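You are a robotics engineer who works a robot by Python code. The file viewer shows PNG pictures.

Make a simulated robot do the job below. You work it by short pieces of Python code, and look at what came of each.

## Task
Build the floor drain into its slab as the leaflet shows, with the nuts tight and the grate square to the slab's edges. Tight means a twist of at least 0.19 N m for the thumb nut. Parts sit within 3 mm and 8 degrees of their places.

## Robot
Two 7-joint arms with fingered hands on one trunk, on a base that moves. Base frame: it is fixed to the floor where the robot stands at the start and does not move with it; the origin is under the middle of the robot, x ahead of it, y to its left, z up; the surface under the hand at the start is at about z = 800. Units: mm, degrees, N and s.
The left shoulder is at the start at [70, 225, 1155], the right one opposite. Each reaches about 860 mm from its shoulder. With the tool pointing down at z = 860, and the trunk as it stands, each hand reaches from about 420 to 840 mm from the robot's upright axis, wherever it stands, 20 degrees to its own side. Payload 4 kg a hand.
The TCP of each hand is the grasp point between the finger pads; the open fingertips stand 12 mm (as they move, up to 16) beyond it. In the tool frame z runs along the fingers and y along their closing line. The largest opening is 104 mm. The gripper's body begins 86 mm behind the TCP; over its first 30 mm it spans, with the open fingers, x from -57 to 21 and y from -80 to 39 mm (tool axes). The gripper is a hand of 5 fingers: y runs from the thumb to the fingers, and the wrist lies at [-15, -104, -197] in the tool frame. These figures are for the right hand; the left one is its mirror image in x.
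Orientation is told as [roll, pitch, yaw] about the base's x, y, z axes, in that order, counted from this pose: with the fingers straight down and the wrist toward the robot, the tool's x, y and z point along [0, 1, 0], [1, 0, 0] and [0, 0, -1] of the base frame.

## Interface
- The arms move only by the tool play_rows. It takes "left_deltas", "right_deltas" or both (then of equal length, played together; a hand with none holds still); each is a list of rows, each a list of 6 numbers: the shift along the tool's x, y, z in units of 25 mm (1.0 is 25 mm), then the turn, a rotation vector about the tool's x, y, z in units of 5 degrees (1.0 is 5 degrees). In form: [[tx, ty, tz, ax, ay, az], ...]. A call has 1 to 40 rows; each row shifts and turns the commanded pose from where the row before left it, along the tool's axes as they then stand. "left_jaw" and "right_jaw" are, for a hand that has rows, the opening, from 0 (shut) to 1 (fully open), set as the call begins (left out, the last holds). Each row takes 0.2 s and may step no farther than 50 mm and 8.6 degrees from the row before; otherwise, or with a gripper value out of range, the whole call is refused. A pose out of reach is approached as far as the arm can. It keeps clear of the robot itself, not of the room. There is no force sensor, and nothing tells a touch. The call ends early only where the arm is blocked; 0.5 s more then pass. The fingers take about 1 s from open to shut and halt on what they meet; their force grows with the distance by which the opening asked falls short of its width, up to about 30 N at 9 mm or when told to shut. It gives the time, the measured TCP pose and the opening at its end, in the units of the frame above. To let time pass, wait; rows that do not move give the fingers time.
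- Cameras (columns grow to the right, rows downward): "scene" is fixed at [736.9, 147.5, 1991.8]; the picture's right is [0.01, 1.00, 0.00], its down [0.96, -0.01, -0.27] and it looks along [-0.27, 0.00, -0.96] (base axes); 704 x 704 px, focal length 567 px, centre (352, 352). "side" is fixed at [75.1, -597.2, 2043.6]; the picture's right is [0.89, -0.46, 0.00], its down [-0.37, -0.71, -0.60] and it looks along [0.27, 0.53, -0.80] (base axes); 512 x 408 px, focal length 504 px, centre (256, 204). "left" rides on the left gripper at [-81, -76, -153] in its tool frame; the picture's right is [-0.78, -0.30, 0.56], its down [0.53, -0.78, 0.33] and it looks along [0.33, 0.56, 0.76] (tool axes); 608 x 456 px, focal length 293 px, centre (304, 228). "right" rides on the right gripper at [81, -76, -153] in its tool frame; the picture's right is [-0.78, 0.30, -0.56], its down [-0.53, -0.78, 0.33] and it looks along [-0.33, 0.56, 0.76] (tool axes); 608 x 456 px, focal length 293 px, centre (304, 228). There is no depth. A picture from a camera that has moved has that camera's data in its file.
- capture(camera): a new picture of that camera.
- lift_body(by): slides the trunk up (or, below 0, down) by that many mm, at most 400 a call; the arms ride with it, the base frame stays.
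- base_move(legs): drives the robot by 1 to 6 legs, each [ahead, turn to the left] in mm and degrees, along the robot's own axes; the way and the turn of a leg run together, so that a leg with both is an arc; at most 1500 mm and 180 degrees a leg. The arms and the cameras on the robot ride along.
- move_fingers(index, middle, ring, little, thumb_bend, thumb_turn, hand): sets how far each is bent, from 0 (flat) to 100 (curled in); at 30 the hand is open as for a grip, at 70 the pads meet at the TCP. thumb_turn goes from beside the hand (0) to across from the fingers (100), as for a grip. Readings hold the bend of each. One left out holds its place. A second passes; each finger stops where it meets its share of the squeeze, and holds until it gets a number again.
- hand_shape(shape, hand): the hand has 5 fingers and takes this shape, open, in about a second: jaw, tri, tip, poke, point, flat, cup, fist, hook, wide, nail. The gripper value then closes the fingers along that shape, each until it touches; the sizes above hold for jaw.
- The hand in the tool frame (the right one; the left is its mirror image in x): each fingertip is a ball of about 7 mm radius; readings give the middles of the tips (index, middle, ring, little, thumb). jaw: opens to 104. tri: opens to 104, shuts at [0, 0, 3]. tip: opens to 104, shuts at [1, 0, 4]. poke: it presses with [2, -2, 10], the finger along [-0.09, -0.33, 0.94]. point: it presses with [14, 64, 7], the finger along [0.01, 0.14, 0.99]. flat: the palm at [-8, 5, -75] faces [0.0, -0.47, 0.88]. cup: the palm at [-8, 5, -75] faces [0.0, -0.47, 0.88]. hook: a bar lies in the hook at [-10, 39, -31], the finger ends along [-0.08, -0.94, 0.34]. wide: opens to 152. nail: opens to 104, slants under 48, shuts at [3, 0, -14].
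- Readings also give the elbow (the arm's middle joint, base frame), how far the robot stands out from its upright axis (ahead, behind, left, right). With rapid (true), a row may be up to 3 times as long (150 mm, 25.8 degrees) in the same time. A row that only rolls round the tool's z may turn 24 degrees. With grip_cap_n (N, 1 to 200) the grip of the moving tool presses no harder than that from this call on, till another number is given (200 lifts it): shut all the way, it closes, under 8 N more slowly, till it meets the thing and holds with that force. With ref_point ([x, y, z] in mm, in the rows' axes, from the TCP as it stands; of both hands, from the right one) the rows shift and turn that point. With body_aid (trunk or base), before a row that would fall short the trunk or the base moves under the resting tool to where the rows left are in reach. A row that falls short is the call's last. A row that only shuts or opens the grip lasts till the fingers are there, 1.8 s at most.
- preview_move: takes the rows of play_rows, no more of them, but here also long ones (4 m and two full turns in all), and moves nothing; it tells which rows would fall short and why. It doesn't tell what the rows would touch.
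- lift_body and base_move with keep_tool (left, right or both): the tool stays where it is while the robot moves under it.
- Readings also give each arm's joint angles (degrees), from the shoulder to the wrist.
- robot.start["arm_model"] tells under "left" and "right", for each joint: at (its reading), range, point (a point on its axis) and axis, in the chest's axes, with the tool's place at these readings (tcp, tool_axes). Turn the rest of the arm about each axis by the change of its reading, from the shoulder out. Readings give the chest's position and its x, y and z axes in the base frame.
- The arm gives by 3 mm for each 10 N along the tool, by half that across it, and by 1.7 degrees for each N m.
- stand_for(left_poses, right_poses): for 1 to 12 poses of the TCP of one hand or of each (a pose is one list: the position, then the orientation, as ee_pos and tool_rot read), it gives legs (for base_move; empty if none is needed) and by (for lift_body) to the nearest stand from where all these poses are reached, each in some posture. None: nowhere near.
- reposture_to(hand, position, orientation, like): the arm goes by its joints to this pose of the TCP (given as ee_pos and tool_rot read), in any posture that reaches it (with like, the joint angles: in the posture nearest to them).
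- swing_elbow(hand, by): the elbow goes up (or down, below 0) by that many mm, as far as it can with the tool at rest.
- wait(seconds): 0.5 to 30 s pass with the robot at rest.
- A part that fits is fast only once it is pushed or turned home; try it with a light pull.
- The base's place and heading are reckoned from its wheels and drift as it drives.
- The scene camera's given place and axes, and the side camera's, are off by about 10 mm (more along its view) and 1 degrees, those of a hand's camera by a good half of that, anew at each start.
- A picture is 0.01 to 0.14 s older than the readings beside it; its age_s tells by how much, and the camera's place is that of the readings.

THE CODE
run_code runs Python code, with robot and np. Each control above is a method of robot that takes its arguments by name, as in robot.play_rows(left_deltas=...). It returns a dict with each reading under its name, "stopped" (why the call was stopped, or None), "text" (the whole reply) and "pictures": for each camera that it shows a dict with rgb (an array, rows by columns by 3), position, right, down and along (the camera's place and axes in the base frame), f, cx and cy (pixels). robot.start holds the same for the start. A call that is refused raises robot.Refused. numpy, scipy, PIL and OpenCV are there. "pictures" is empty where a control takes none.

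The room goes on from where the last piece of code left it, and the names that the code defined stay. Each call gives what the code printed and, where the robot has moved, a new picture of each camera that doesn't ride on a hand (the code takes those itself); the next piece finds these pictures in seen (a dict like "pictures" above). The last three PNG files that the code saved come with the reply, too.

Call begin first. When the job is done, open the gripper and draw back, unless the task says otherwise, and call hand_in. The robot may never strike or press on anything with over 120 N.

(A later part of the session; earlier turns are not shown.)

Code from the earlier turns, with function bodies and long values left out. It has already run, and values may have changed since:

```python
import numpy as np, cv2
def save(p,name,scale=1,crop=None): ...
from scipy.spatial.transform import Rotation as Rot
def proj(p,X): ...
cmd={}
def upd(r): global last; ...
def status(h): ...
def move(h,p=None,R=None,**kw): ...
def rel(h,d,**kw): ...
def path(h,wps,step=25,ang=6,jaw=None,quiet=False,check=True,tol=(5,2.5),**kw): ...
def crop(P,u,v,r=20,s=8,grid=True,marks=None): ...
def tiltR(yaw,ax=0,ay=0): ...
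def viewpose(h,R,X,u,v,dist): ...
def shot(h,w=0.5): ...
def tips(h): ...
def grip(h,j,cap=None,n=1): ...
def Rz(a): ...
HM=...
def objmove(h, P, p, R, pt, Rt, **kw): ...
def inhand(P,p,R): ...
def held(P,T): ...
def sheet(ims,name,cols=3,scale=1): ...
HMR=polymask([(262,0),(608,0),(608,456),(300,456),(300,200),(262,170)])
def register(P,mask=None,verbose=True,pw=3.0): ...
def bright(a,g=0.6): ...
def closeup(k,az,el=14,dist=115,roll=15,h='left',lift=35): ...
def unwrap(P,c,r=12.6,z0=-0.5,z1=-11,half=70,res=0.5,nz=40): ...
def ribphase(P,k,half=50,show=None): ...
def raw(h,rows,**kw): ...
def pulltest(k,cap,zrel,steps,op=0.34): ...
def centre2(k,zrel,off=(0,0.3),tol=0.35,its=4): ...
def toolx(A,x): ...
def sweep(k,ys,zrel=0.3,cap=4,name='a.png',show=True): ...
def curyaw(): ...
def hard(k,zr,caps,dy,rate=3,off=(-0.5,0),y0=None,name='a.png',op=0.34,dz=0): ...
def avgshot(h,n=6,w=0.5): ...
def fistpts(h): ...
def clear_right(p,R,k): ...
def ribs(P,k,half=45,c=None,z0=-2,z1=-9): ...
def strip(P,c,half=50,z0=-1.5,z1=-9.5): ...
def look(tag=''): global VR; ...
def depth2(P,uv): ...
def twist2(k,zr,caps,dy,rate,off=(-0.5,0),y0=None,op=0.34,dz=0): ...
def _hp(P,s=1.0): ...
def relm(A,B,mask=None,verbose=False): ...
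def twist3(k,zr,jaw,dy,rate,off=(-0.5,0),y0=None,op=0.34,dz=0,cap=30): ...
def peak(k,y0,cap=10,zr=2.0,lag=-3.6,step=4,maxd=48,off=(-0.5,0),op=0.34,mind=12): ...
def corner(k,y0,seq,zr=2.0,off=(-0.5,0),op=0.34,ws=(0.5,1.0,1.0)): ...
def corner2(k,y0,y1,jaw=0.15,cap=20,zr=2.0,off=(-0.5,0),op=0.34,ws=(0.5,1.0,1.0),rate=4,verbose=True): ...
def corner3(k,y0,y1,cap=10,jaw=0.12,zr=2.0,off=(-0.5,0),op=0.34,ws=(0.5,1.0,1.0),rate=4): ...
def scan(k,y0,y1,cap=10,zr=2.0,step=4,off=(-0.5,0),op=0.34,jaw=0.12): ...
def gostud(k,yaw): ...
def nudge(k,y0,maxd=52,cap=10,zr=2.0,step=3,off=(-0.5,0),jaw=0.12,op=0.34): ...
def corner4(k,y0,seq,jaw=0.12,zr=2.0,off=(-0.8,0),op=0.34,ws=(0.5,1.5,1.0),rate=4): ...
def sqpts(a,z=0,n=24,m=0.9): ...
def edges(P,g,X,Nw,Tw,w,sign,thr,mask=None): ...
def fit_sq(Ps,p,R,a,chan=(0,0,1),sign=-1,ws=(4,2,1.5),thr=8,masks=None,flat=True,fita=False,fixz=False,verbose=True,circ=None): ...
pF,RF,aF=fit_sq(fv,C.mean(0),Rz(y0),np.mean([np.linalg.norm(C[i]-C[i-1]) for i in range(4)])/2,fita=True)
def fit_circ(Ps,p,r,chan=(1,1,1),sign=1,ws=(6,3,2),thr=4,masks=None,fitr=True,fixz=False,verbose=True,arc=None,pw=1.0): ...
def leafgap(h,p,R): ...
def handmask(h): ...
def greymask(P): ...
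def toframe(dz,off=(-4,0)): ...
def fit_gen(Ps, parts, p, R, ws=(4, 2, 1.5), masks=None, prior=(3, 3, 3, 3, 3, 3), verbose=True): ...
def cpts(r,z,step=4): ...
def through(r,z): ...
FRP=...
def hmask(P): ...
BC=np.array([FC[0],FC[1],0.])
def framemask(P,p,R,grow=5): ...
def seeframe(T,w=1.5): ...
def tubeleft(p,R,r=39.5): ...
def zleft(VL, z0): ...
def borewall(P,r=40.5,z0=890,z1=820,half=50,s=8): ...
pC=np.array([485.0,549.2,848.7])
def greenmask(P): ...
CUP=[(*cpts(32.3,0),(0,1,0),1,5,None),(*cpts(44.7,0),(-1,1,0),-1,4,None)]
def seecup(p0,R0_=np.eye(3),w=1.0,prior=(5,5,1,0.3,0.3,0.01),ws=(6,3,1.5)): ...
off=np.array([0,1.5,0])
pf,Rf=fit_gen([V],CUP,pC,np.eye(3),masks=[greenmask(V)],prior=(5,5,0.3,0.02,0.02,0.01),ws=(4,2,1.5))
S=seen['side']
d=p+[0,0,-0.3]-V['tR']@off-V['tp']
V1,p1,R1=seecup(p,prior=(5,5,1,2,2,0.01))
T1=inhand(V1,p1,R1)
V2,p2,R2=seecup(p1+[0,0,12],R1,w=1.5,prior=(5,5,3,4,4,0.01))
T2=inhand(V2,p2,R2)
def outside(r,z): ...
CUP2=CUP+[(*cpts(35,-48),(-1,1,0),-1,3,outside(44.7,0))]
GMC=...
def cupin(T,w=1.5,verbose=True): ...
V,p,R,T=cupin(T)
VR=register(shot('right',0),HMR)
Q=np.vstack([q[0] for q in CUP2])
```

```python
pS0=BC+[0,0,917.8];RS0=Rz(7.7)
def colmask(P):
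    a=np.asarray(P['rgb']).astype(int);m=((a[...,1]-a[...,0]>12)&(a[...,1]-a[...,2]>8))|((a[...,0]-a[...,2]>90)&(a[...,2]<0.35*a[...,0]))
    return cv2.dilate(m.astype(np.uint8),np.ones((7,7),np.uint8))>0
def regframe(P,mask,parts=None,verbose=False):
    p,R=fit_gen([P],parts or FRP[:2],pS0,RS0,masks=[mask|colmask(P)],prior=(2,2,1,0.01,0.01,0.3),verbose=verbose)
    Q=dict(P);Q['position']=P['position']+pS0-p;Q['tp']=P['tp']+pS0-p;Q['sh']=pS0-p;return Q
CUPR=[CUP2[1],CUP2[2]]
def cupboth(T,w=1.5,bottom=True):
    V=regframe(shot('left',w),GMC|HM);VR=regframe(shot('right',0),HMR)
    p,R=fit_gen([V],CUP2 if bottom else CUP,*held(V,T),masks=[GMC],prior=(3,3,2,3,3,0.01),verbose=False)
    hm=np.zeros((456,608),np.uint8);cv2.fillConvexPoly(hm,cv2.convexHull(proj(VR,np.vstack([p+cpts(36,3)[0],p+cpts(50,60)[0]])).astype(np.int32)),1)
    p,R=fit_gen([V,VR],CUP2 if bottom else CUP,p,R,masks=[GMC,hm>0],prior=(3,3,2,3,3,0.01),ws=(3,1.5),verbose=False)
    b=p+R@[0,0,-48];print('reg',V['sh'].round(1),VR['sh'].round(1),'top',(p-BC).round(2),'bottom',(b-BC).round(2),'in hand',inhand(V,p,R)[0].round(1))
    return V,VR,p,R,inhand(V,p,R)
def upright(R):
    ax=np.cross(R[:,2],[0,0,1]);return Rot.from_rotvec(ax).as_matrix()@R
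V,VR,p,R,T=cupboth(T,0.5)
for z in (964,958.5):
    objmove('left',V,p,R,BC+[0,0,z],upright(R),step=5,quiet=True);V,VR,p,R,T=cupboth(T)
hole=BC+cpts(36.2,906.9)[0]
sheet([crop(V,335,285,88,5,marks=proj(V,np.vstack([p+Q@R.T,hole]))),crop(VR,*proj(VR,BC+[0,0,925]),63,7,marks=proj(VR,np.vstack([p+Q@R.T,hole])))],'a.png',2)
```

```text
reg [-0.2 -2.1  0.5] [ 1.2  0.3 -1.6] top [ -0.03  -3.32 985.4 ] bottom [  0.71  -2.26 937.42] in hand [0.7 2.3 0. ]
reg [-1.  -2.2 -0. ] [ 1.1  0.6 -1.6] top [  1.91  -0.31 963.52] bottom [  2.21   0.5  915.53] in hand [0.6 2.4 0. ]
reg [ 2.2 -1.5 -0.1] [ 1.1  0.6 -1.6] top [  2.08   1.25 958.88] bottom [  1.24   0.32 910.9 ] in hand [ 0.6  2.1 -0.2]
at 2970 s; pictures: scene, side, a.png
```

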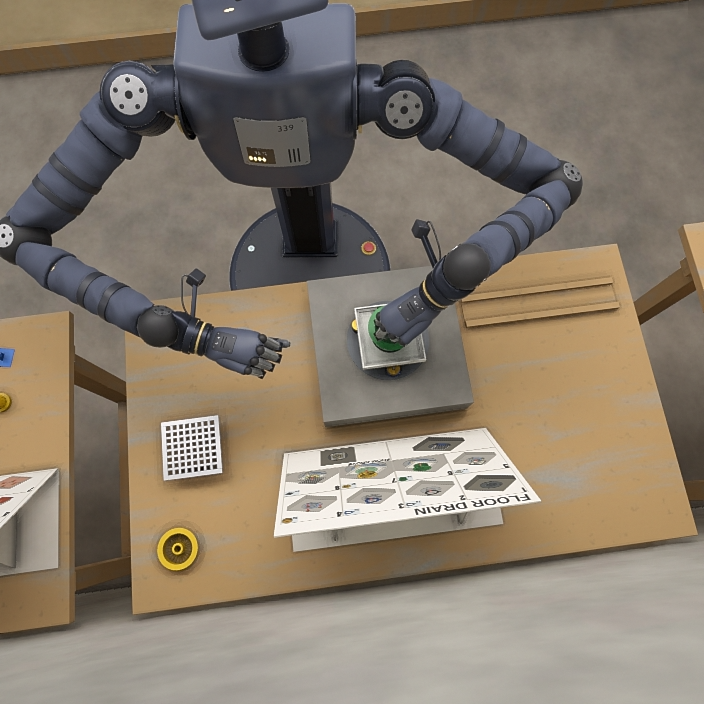

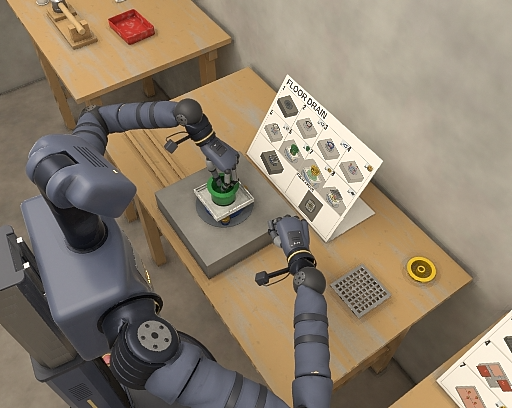

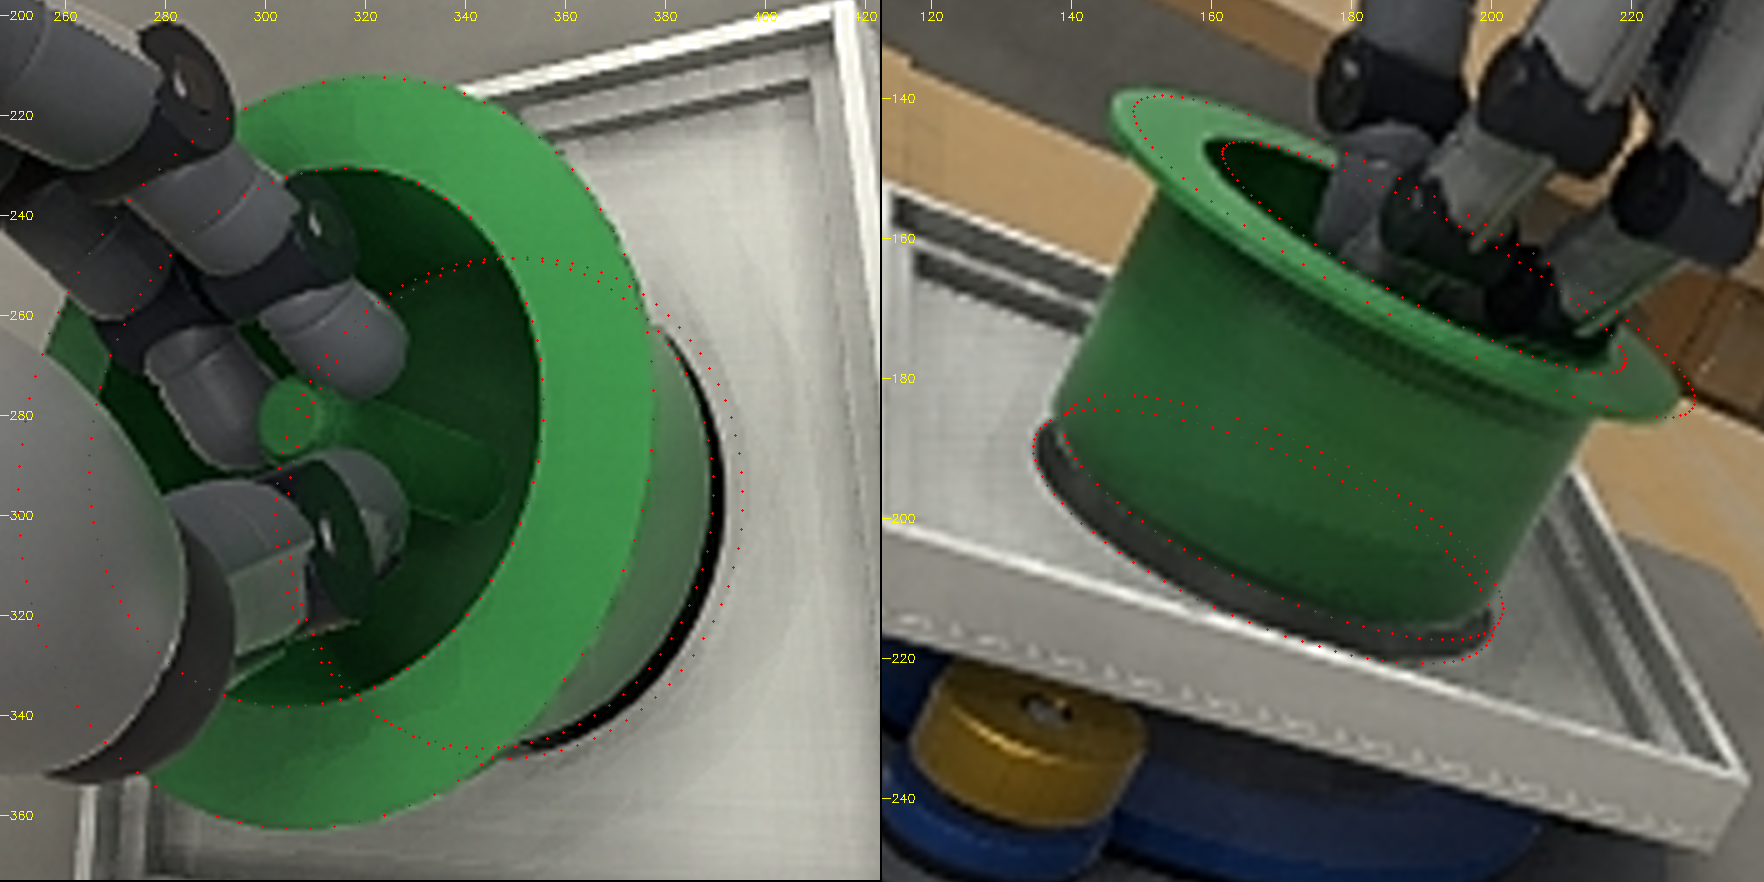

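```python
def notbehind(P,X,N,p,R):
    # a point on the flange that the tray does not hide
    o=R.T@(P['position']-p);Y=(X-p)@R;ok=np.ones(len(X),bool)
    for z in (0,-14):
        t=(z-o[2])/(Y[:,2]-o[2]);Z=o+(Y-o)*t[:,None];ok&=np.abs(Z[:,:2]).max(1)>aF+4
    return ok
def farside(P,X,N,p,R): return np.einsum('ij,ij->i',N,P['position']-X)<0
def nearside(P,X,N,p,R): return np.einsum('ij,ij->i',N,P['position']-X)>0
REGP=[(*sqpts(aF),(1,1,1),-1,6,farside),(*sqpts(aF-3.0),(1,1,1),1,6,farside),(*cpts(36.2,-10.9),(1,1,1),1,12,None),(*cpts(84.3,876-917.8,3),(1,0,-1),1,1.2,lambda P,X,N,p,R:notbehind(P,X,N,p,R)&farside(P,X,N,p,R)),(*cpts(84.3,874.5-917.8,3),(1,0,-1),1,1.2,lambda P,X,N,p,R:notbehind(P,X,N,p,R)&nearside(P,X,N,p,R))]
def colmask(P,k=3):
    a=np.asarray(P['rgb']).astype(int);m=((a[...,1]-a[...,0]>12)&(a[...,1]-a[...,2]>8))|((a[...,0]-a[...,2]>90)&(a[...,2]<0.35*a[...,0]))
    return cv2.dilate(m.astype(np.uint8),np.ones((k,k),np.uint8))>0
def regframe(P,mask,parts=None,verbose=False,ws=(5,2.5,1.2)):
    p,R=fit_gen([P],parts or REGP,pS0,RS0,masks=[mask|colmask(P)],prior=(2,2,1,0.01,0.01,0.3),verbose=verbose,ws=ws)
    Q=dict(P);Q['position']=P['position']+pS0-p;Q['tp']=P['tp']+pS0-p;Q['sh']=pS0-p;return Q
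V,VR,p,R,T=cupboth(T,0.5)
regframe(V,GMC|HM,verbose=True);regframe(VR,HMR,verbose=True)
M=np.vstack([p+Q@R.T,hole,pS0+np.vstack([REGP[0][0],REGP[1][0]])@RS0.T])
sheet([crop(V,345,285,110,4,marks=proj(V,M)),crop(VR,*proj(VR,BC+[0,0,925]),63,7,marks=proj(VR,M))],'a.png',2)
```

```text
reg [-0.3 -0.9  0.5] [ 0.8 -0.4 -1.1] top [  0.21   1.68 958.85] bottom [ -2.41   0.6  910.94] in hand [1.  2.5 0.5]
fit [405.47 209.43 917.85] [-0.    0.    6.46] n [19, 18, 15, 20, 18] med 0.3
fit [405.47 209.2  917.83] [ 0.   -0.    7.28] n [30, 30, 51, 21, 50] med 0.2
at 2970 s; pictures: scene, side, a.png
```

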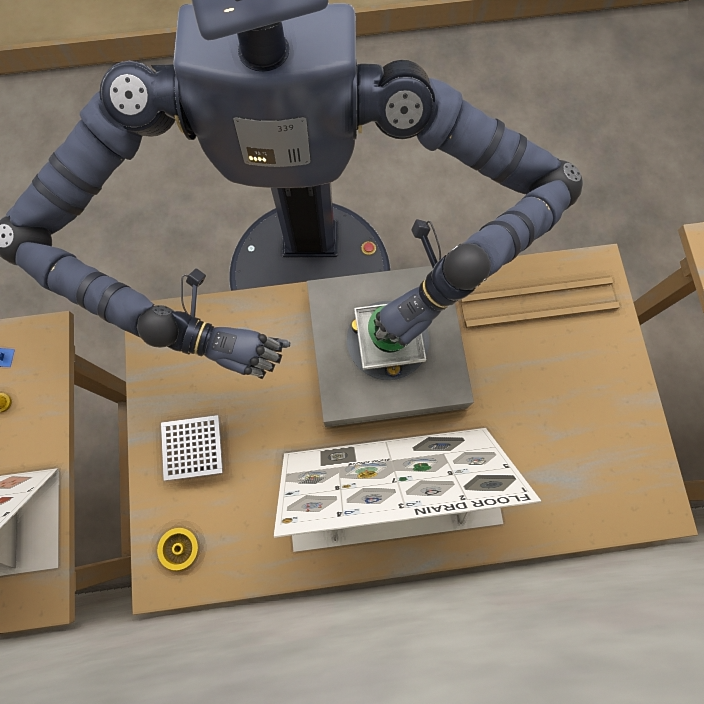

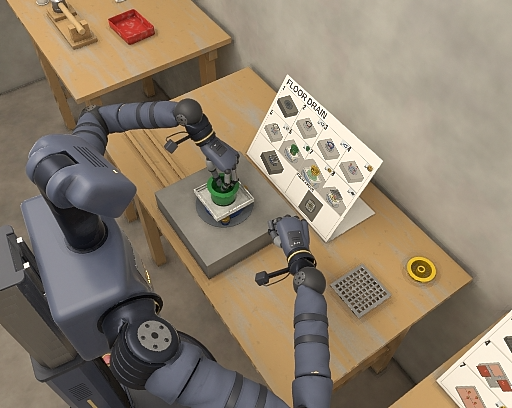

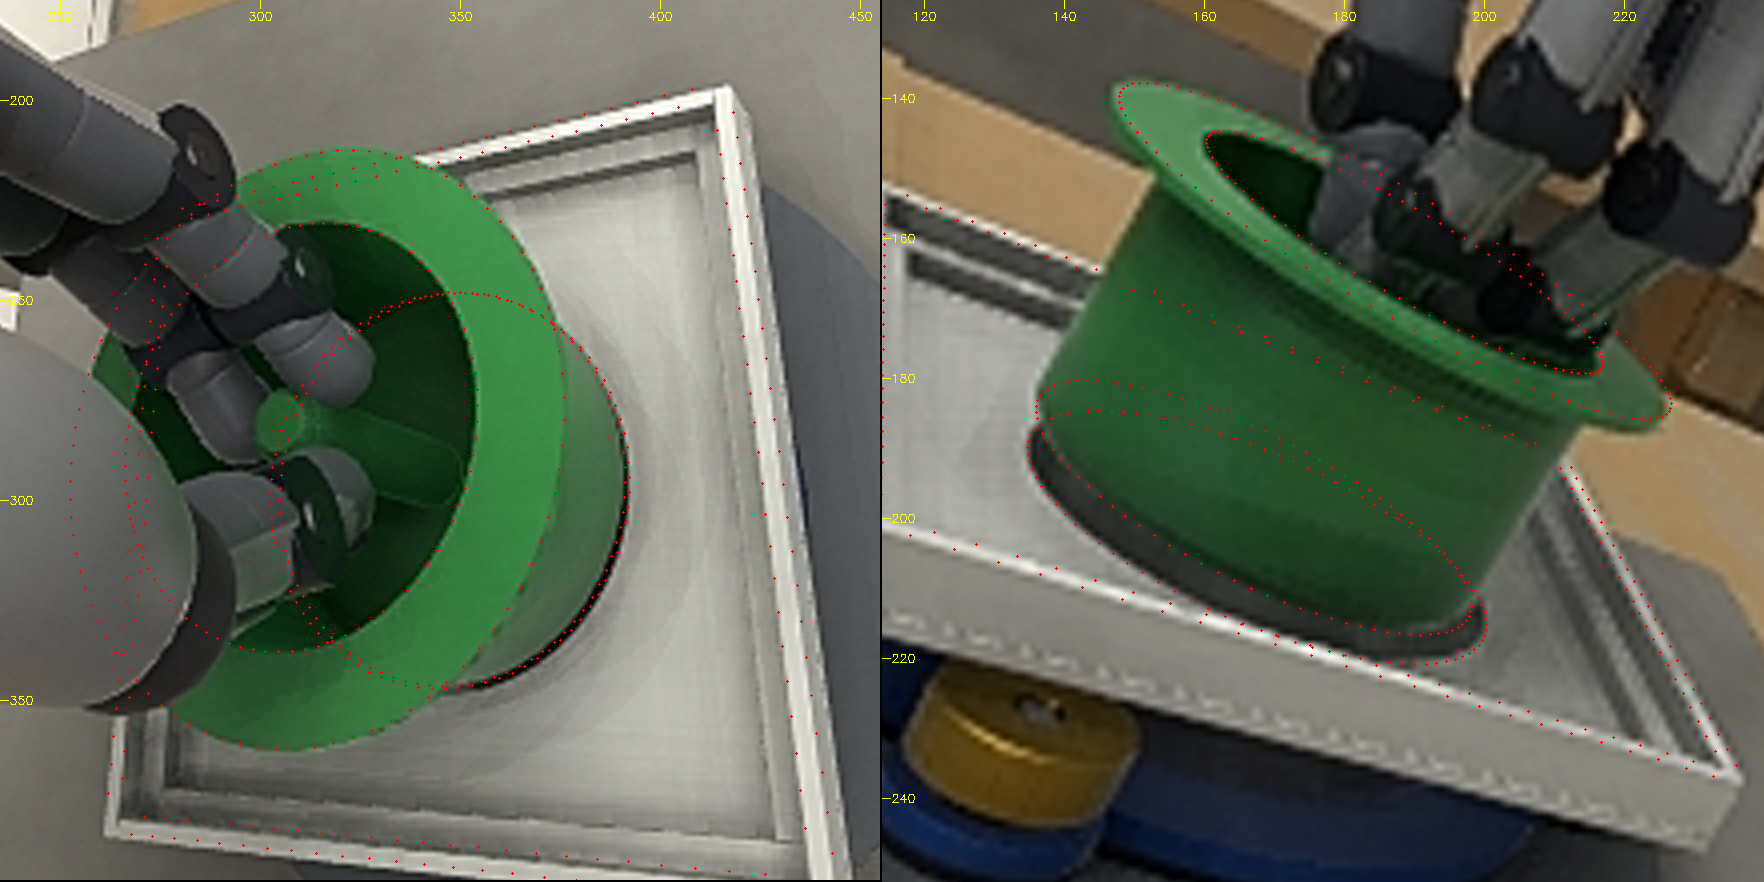

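```python
ims=[]
for i in range(4):
    V,VR,p,R,T=cupboth(T,0.7);ims+=[crop(V,335,285,75,3),crop(VR,180,180,56,4)]
tips('left');status('left')
sheet(ims,'a.png',4)
```

```text
reg [-0.3 -0.8  0.3] [ 0.9 -0.3 -1.2] top [  0.07   1.85 958.77] bottom [ -2.52   1.96 910.84] in hand [1.  2.4 0.4]
reg [-0.3 -0.8  0.3] [ 0.8 -0.2 -1.2] top [  0.09   1.82 958.75] bottom [ -2.5    1.84 910.82] in hand [1.  2.4 0.4]
reg [-0.3 -0.8  0.2] [ 0.8 -0.6 -1. ] top [  0.1    1.81 958.8 ] bottom [ -2.42   1.99 910.87] in hand [1.  2.4 0.3]
reg [-0.3 -0.8  0.3] [ 0.8 -0.4 -1.1] top [  0.06   1.8  958.76] bottom [ -2.49   2.04 910.83] in hand [1.  2.4 0.4]
tri w 4.9 bend [68.0, 68.0, 100.0, 100.0, 68.0, 100.0]
[[-8.6, 8.4, 3.6], [9.2, 9.4, 4.1], [25.0, -4.6, -62.9], [35.1, -6.1, -68.7], [0.5, -9.7, 2.7]]
left t=2973.2 pos [403.4 213.8 958. ] rot [-1.8, -1.4, -59.8] err [-0.21  0.91 -2.55] [ 0.12 -0.37  0.19] w 4.9 stop None
at 2973 s; pictures: scene, side, a.png
```

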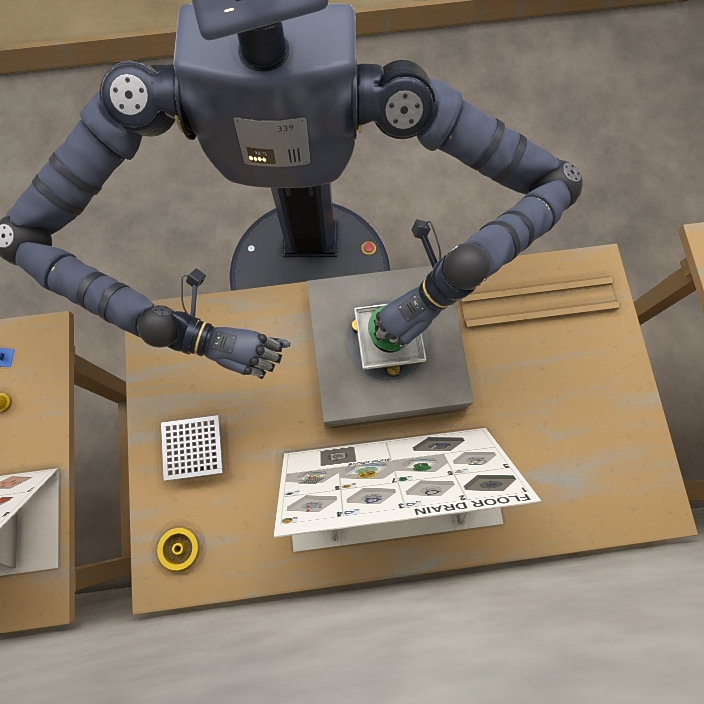

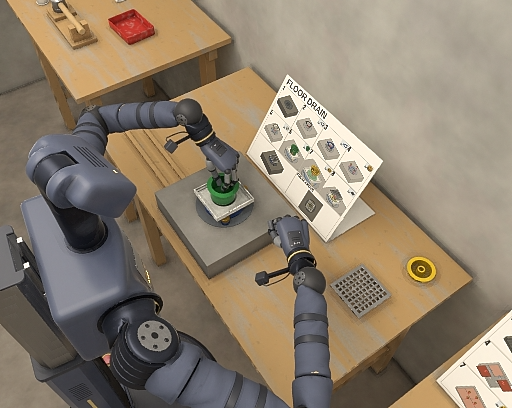

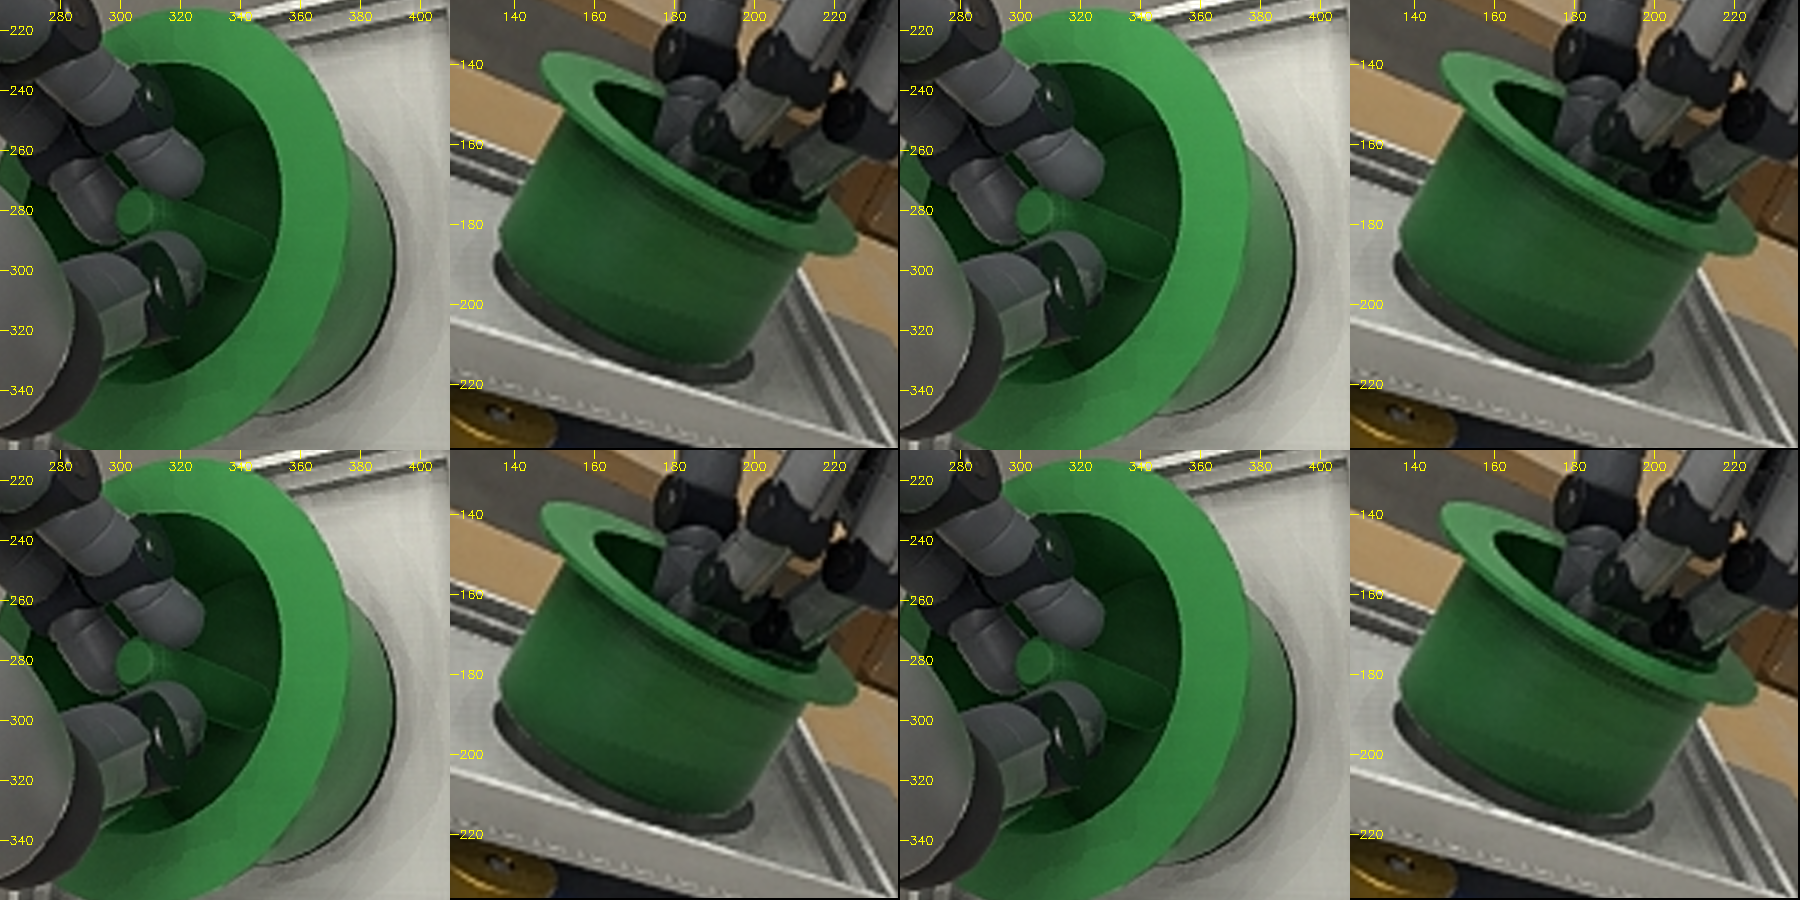

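```python
objmove('left',V,p,R,BC+[0,0,958],upright(R),step=3,ang=2,quiet=True);V,VR,p,R,T=cupboth(T,2.0)
for i in range(2):
    b=p+R@[0,0,-48]-BC
    if np.hypot(b[0],b[1])<0.7: break
    rel('left',[-b[0],-b[1],0],quiet=True,check=False);V,VR,p,R,T=cupboth(T,1.5)
M=np.vstack([p+Q@R.T,hole])
sheet([crop(V,335,285,88,5,marks=proj(V,M)),crop(VR,*proj(VR,BC+[0,0,925]),63,7,marks=proj(VR,M))],'a.png',2)
```

```text
reg [-1.2 -1.9  2.6] [ 0.8 -0.1 -1.2] top [  0.14  -0.81 958.36] bottom [ -0.36  -1.18 910.37] in hand [1.2 2.9 1.8]
reg [-0.  -1.7  0.3] [ 0.8 -0.3 -1.2] top [ -0.26   0.15 957.66] bottom [  1.55  -0.29 909.7 ] in hand [ 0.6  2.1 -0.1]
reg [-0.1 -1.2  0.2] [ 0.8 -0.4 -1.1] top [ -1.35   0.3  958.12] bottom [ -0.5   -0.25 910.13] in hand [0.8 2.3 0.1]
at 2980 s; pictures: scene, side, a.png
```

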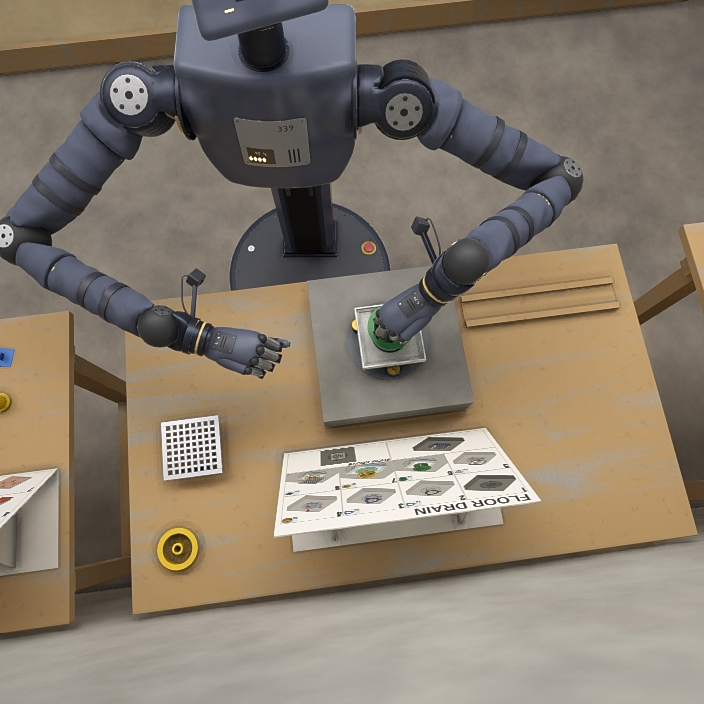

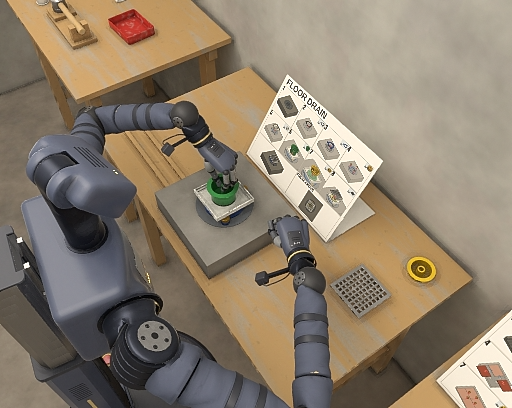

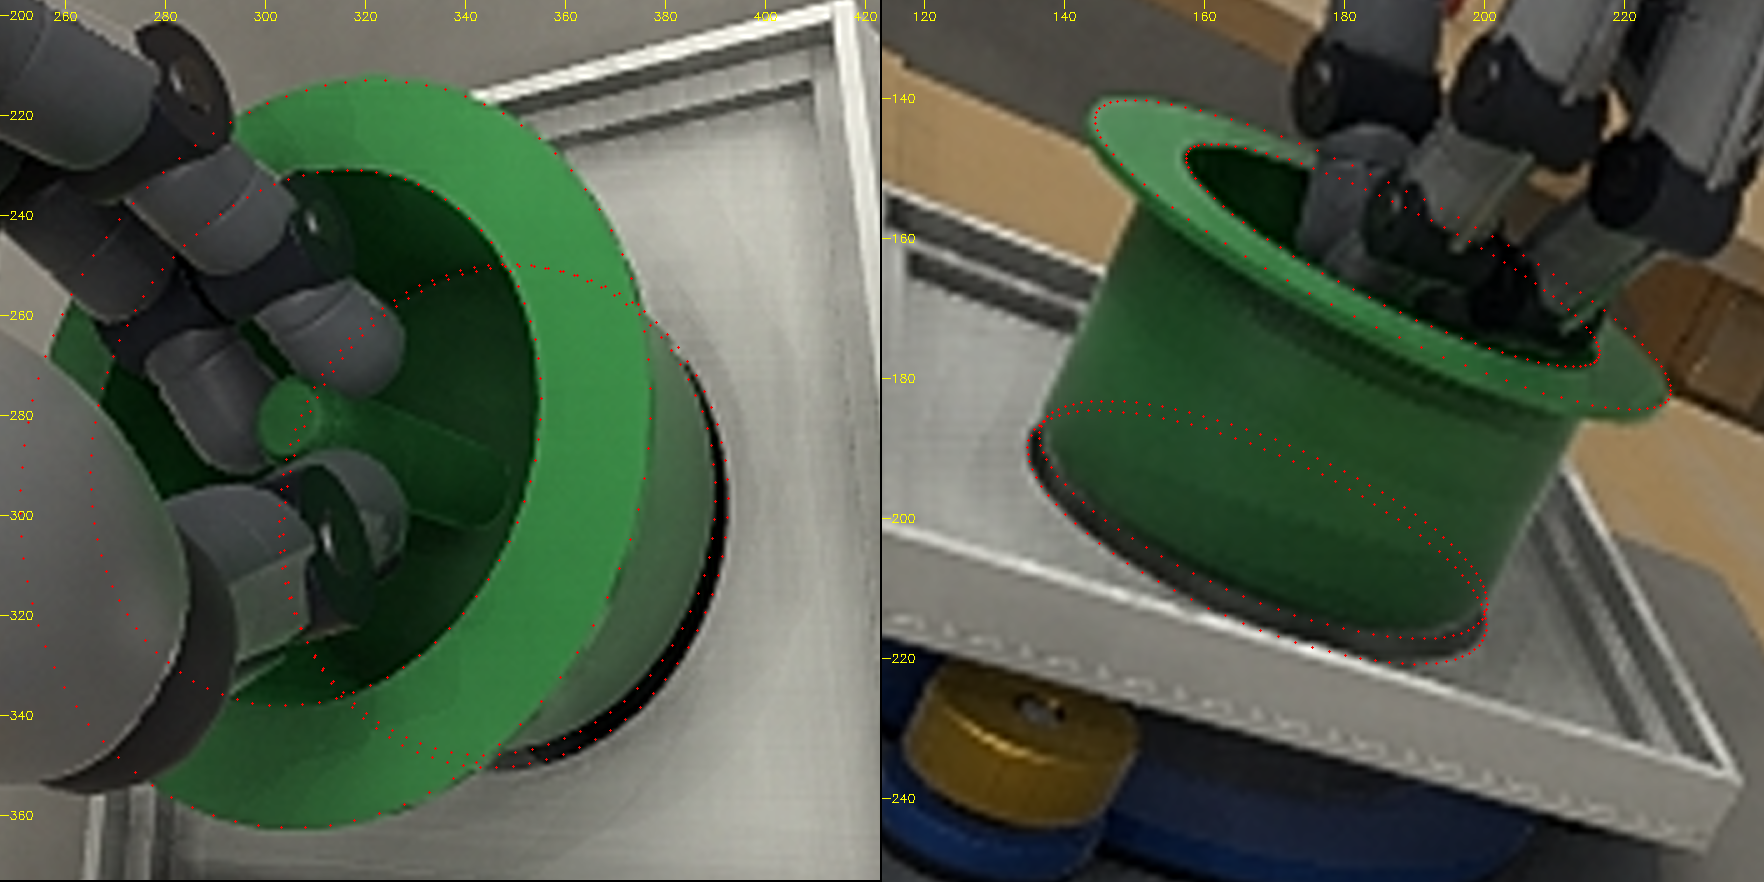

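```python
rel('left',[0.6,0.2,-7],step=1.5,quiet=True,check=False);V,VR,p,R,T=cupboth(T,1.0,bottom=False)
tilt=np.degrees(np.arccos(R[2,2]));print('tilt',tilt)
if p[2]<952.8 and tilt<3:
    rel('left',[-(p-BC)[0]*0.8,-(p-BC)[1]*0.8,-14],step=2,quiet=True,check=False);V,VR,p,R,T=cupboth(T,1.0,bottom=False)
sheet([crop(V,335,285,88,5),crop(VR,*proj(VR,BC+[0,0,925]),63,7)],'a.png',2)
```

```text
reg [-1.1 -0.8  0.1] [ 0.8 -0.3 -1.1] top [ -1.08   1.51 950.78] bottom [ -0.78   0.9  902.79] in hand [0.8 2.2 0.4]
tilt 0.8111494423595794
reg [-2.1 -1.1  1. ] [ 0.9 -0.4 -1. ] top [  0.12   0.21 936.57] bottom [  0.43   0.46 888.57] in hand [0.9 2.5 0.8]
at 2985 s; pictures: scene, side, a.png
```

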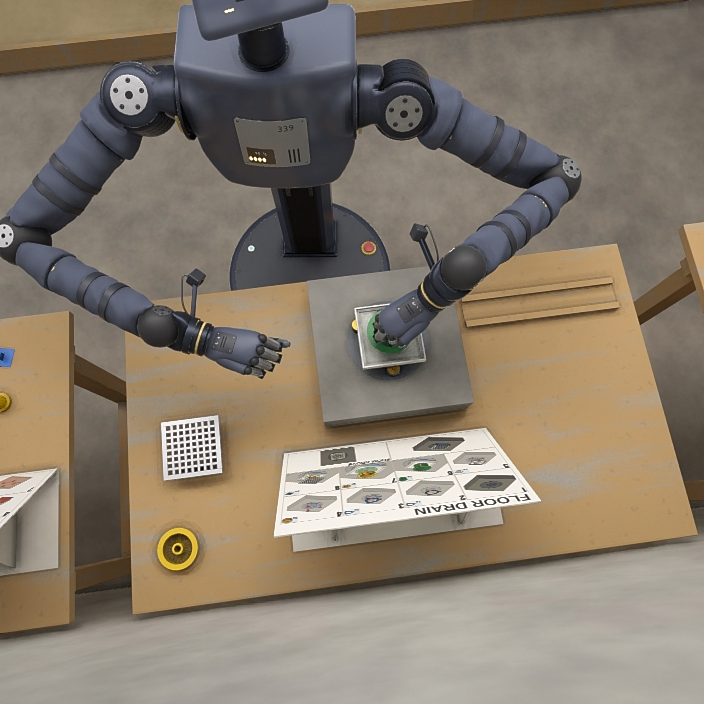

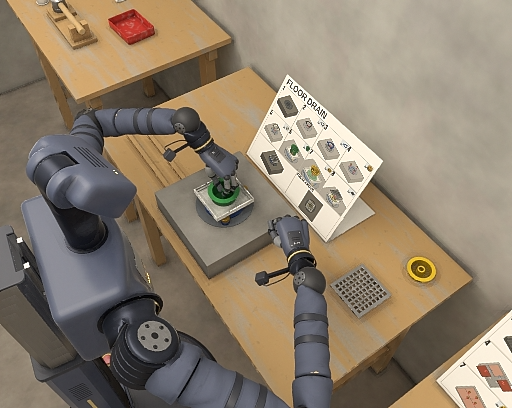

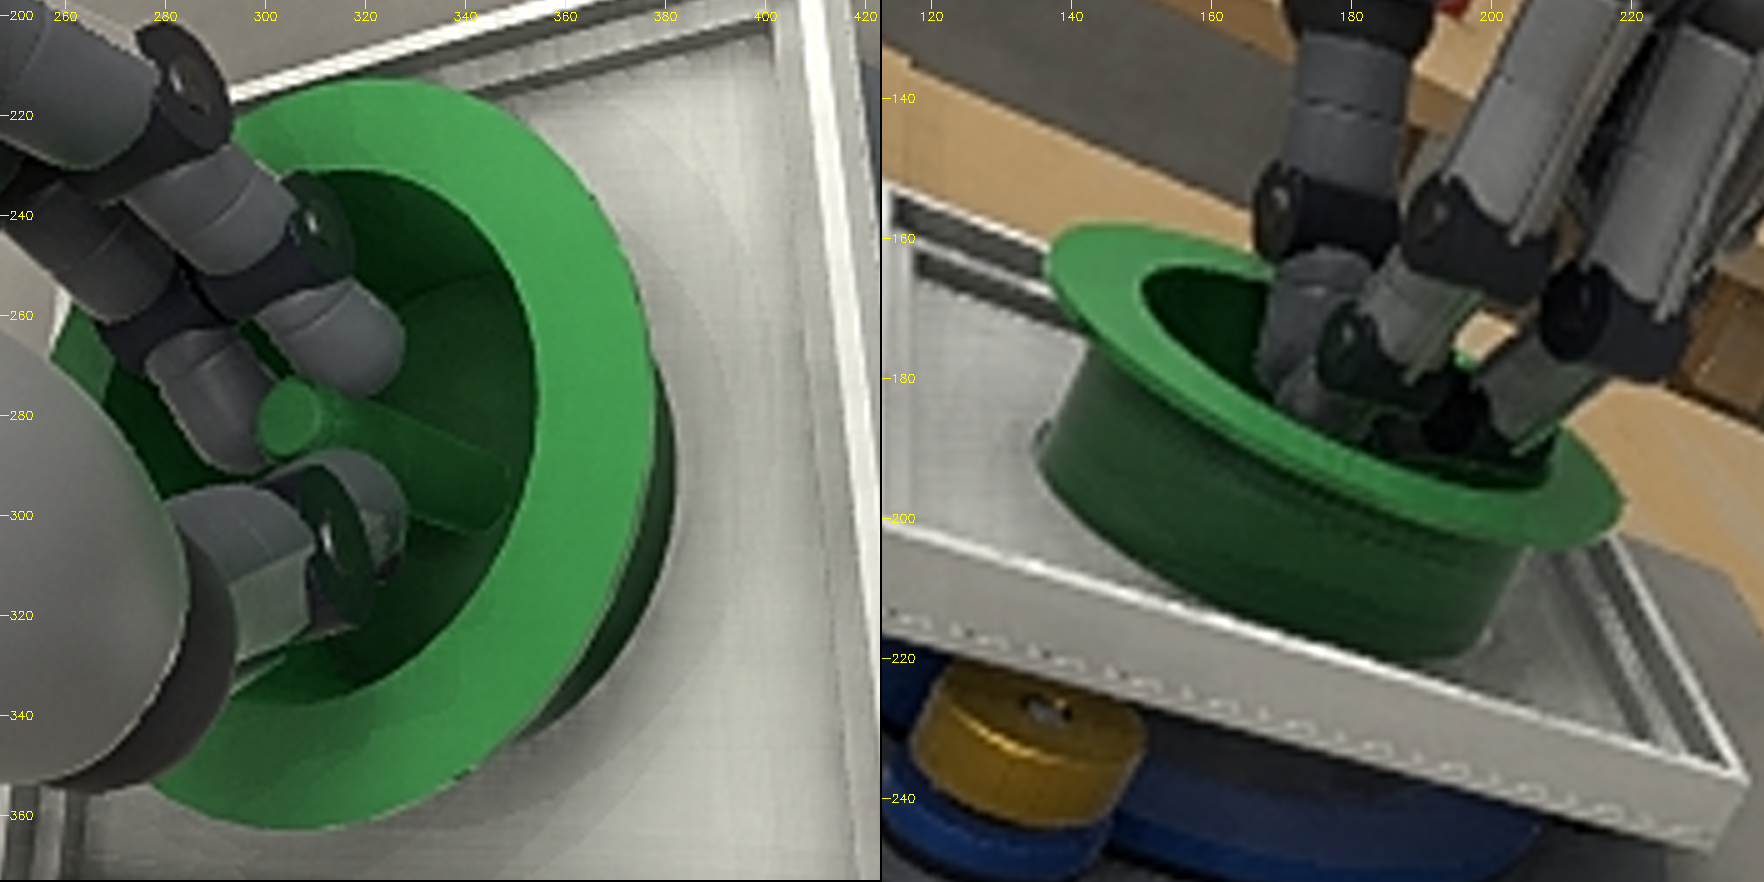

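```python
rel('left',[0,0,-(p[2]-914)],step=2.5,quiet=True,check=False);V,VR,p,R,T=cupboth(T,1.0,bottom=False)
rel('left',[-(p-BC)[0]*0.7,-(p-BC)[1]*0.7,-(p[2]-908.0)],step=1.5,quiet=True,check=False);V,VR,p,R,T=cupboth(T,1.0,bottom=False);status('left')
sheet([crop(V,335,285,88,5),crop(VR,*proj(VR,BC+[0,0,925]),63,7)],'a.png',2)
```

```text
reg [-1.4 -1.6  1. ] [ 0.7 -0.3 -1.1] top [  0.22   0.14 912.98] bottom [  0.57   0.34 864.98] in hand [1.  2.6 1.3]
reg [-0.4 -0.8  0.7] [ 0.8  0.  -1.2] top [ -0.71   0.48 908.83] bottom [ -0.44   0.25 860.83] in hand [1.  2.6 0.8]
left t=2990.8 pos [403.4 212.  908.3] rot [0.3, -3.3, -59.7] err [-0.26  0.54 -2.83] [-0.19 -0.1   0.37] w 4.7 stop None
at 2991 s; pictures: scene, side, a.png
```

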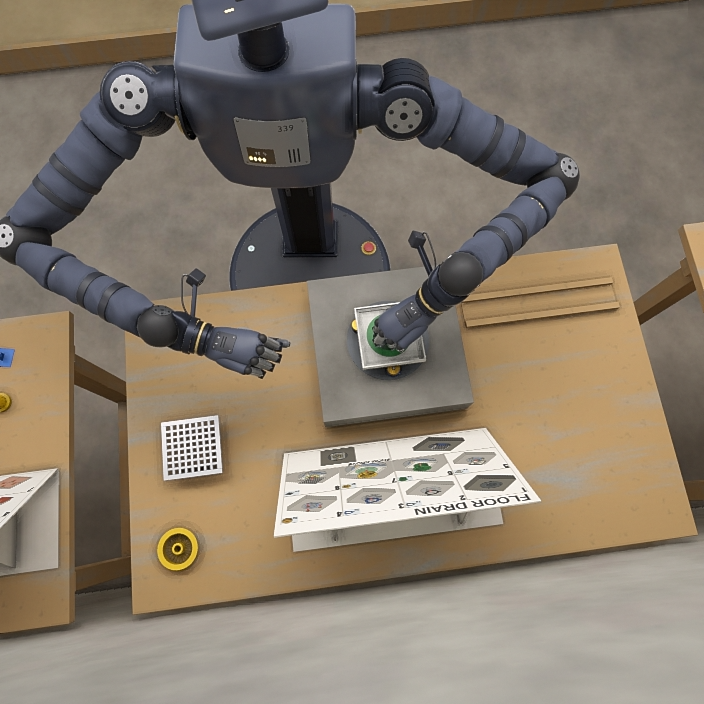

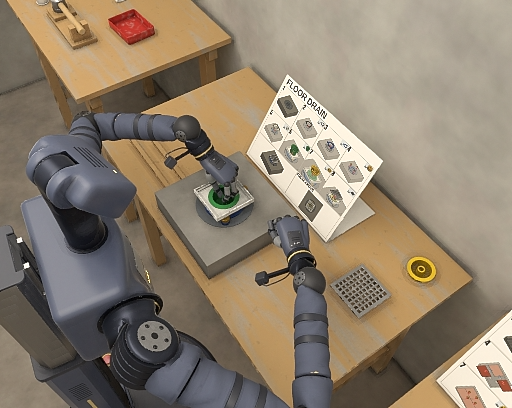

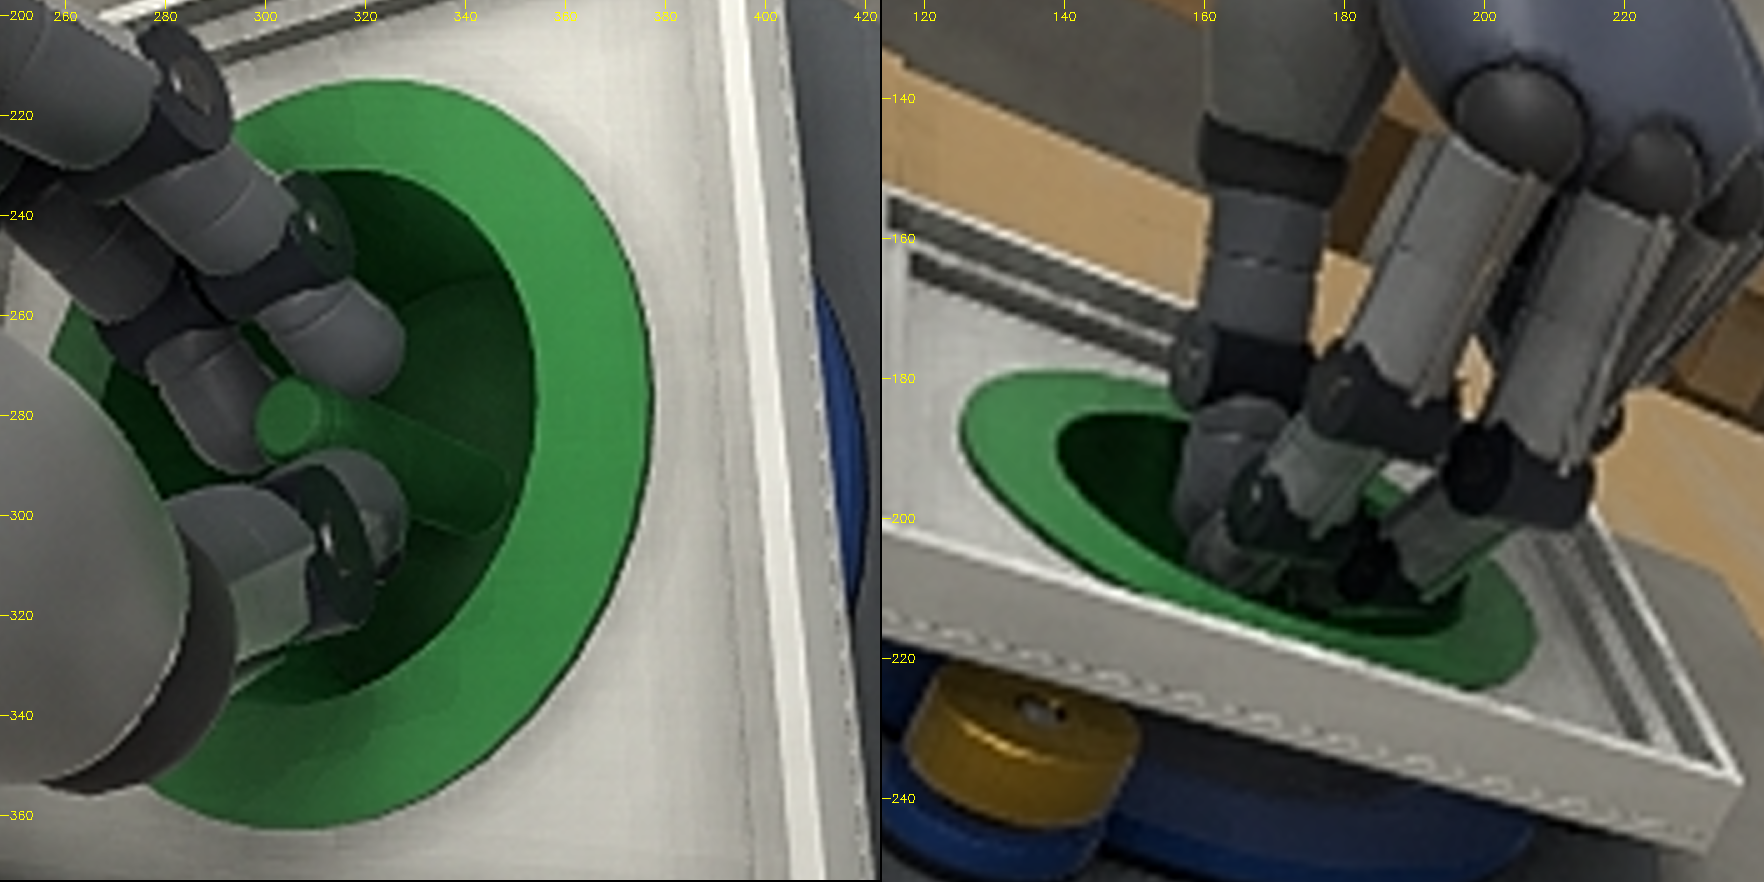

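```python
grip('left',0.15,n=2);upd(robot.wait(seconds=0.5));rel('left',[0,0,15],step=3,quiet=True,check=False);rel('left',[0,0,70],step=12,quiet=True)
p=viewpose('left',tiltR(-82),BC+[0,0,910],440,230,280);move('left',p,tiltR(-82),quiet=True)
V=regframe(shot('left',1.5),HM,verbose=True);VR=regframe(shot('right',0),HMR,verbose=True)
pc,Rc=fit_gen([V,VR],CUP,BC+[0,0,908.6],np.eye(3),prior=(3,3,2,3,3,0.01),ws=(3,1.5));print(pc-BC)
sheet([crop(V,440,230,110,4),crop(VR,*proj(VR,BC+[0,0,910]),73,6)],'a.png',2)
```

```text
fit [406.25 210.39 917.63] [0.   0.   7.81] n [72, 72, 0, 34, 21] med 0.3
fit [404.67 209.29 919.12] [ 0.  -0.   7.5] n [47, 48, 0, 21, 49] med 0.21
fit [404.61 209.33 908.94] [-0.26 -0.31  0.  ] n [90, 90, 90, 90] med 0.24
[ -0.89   0.07 908.94]
at 2998 s; pictures: scene, side, a.png
```

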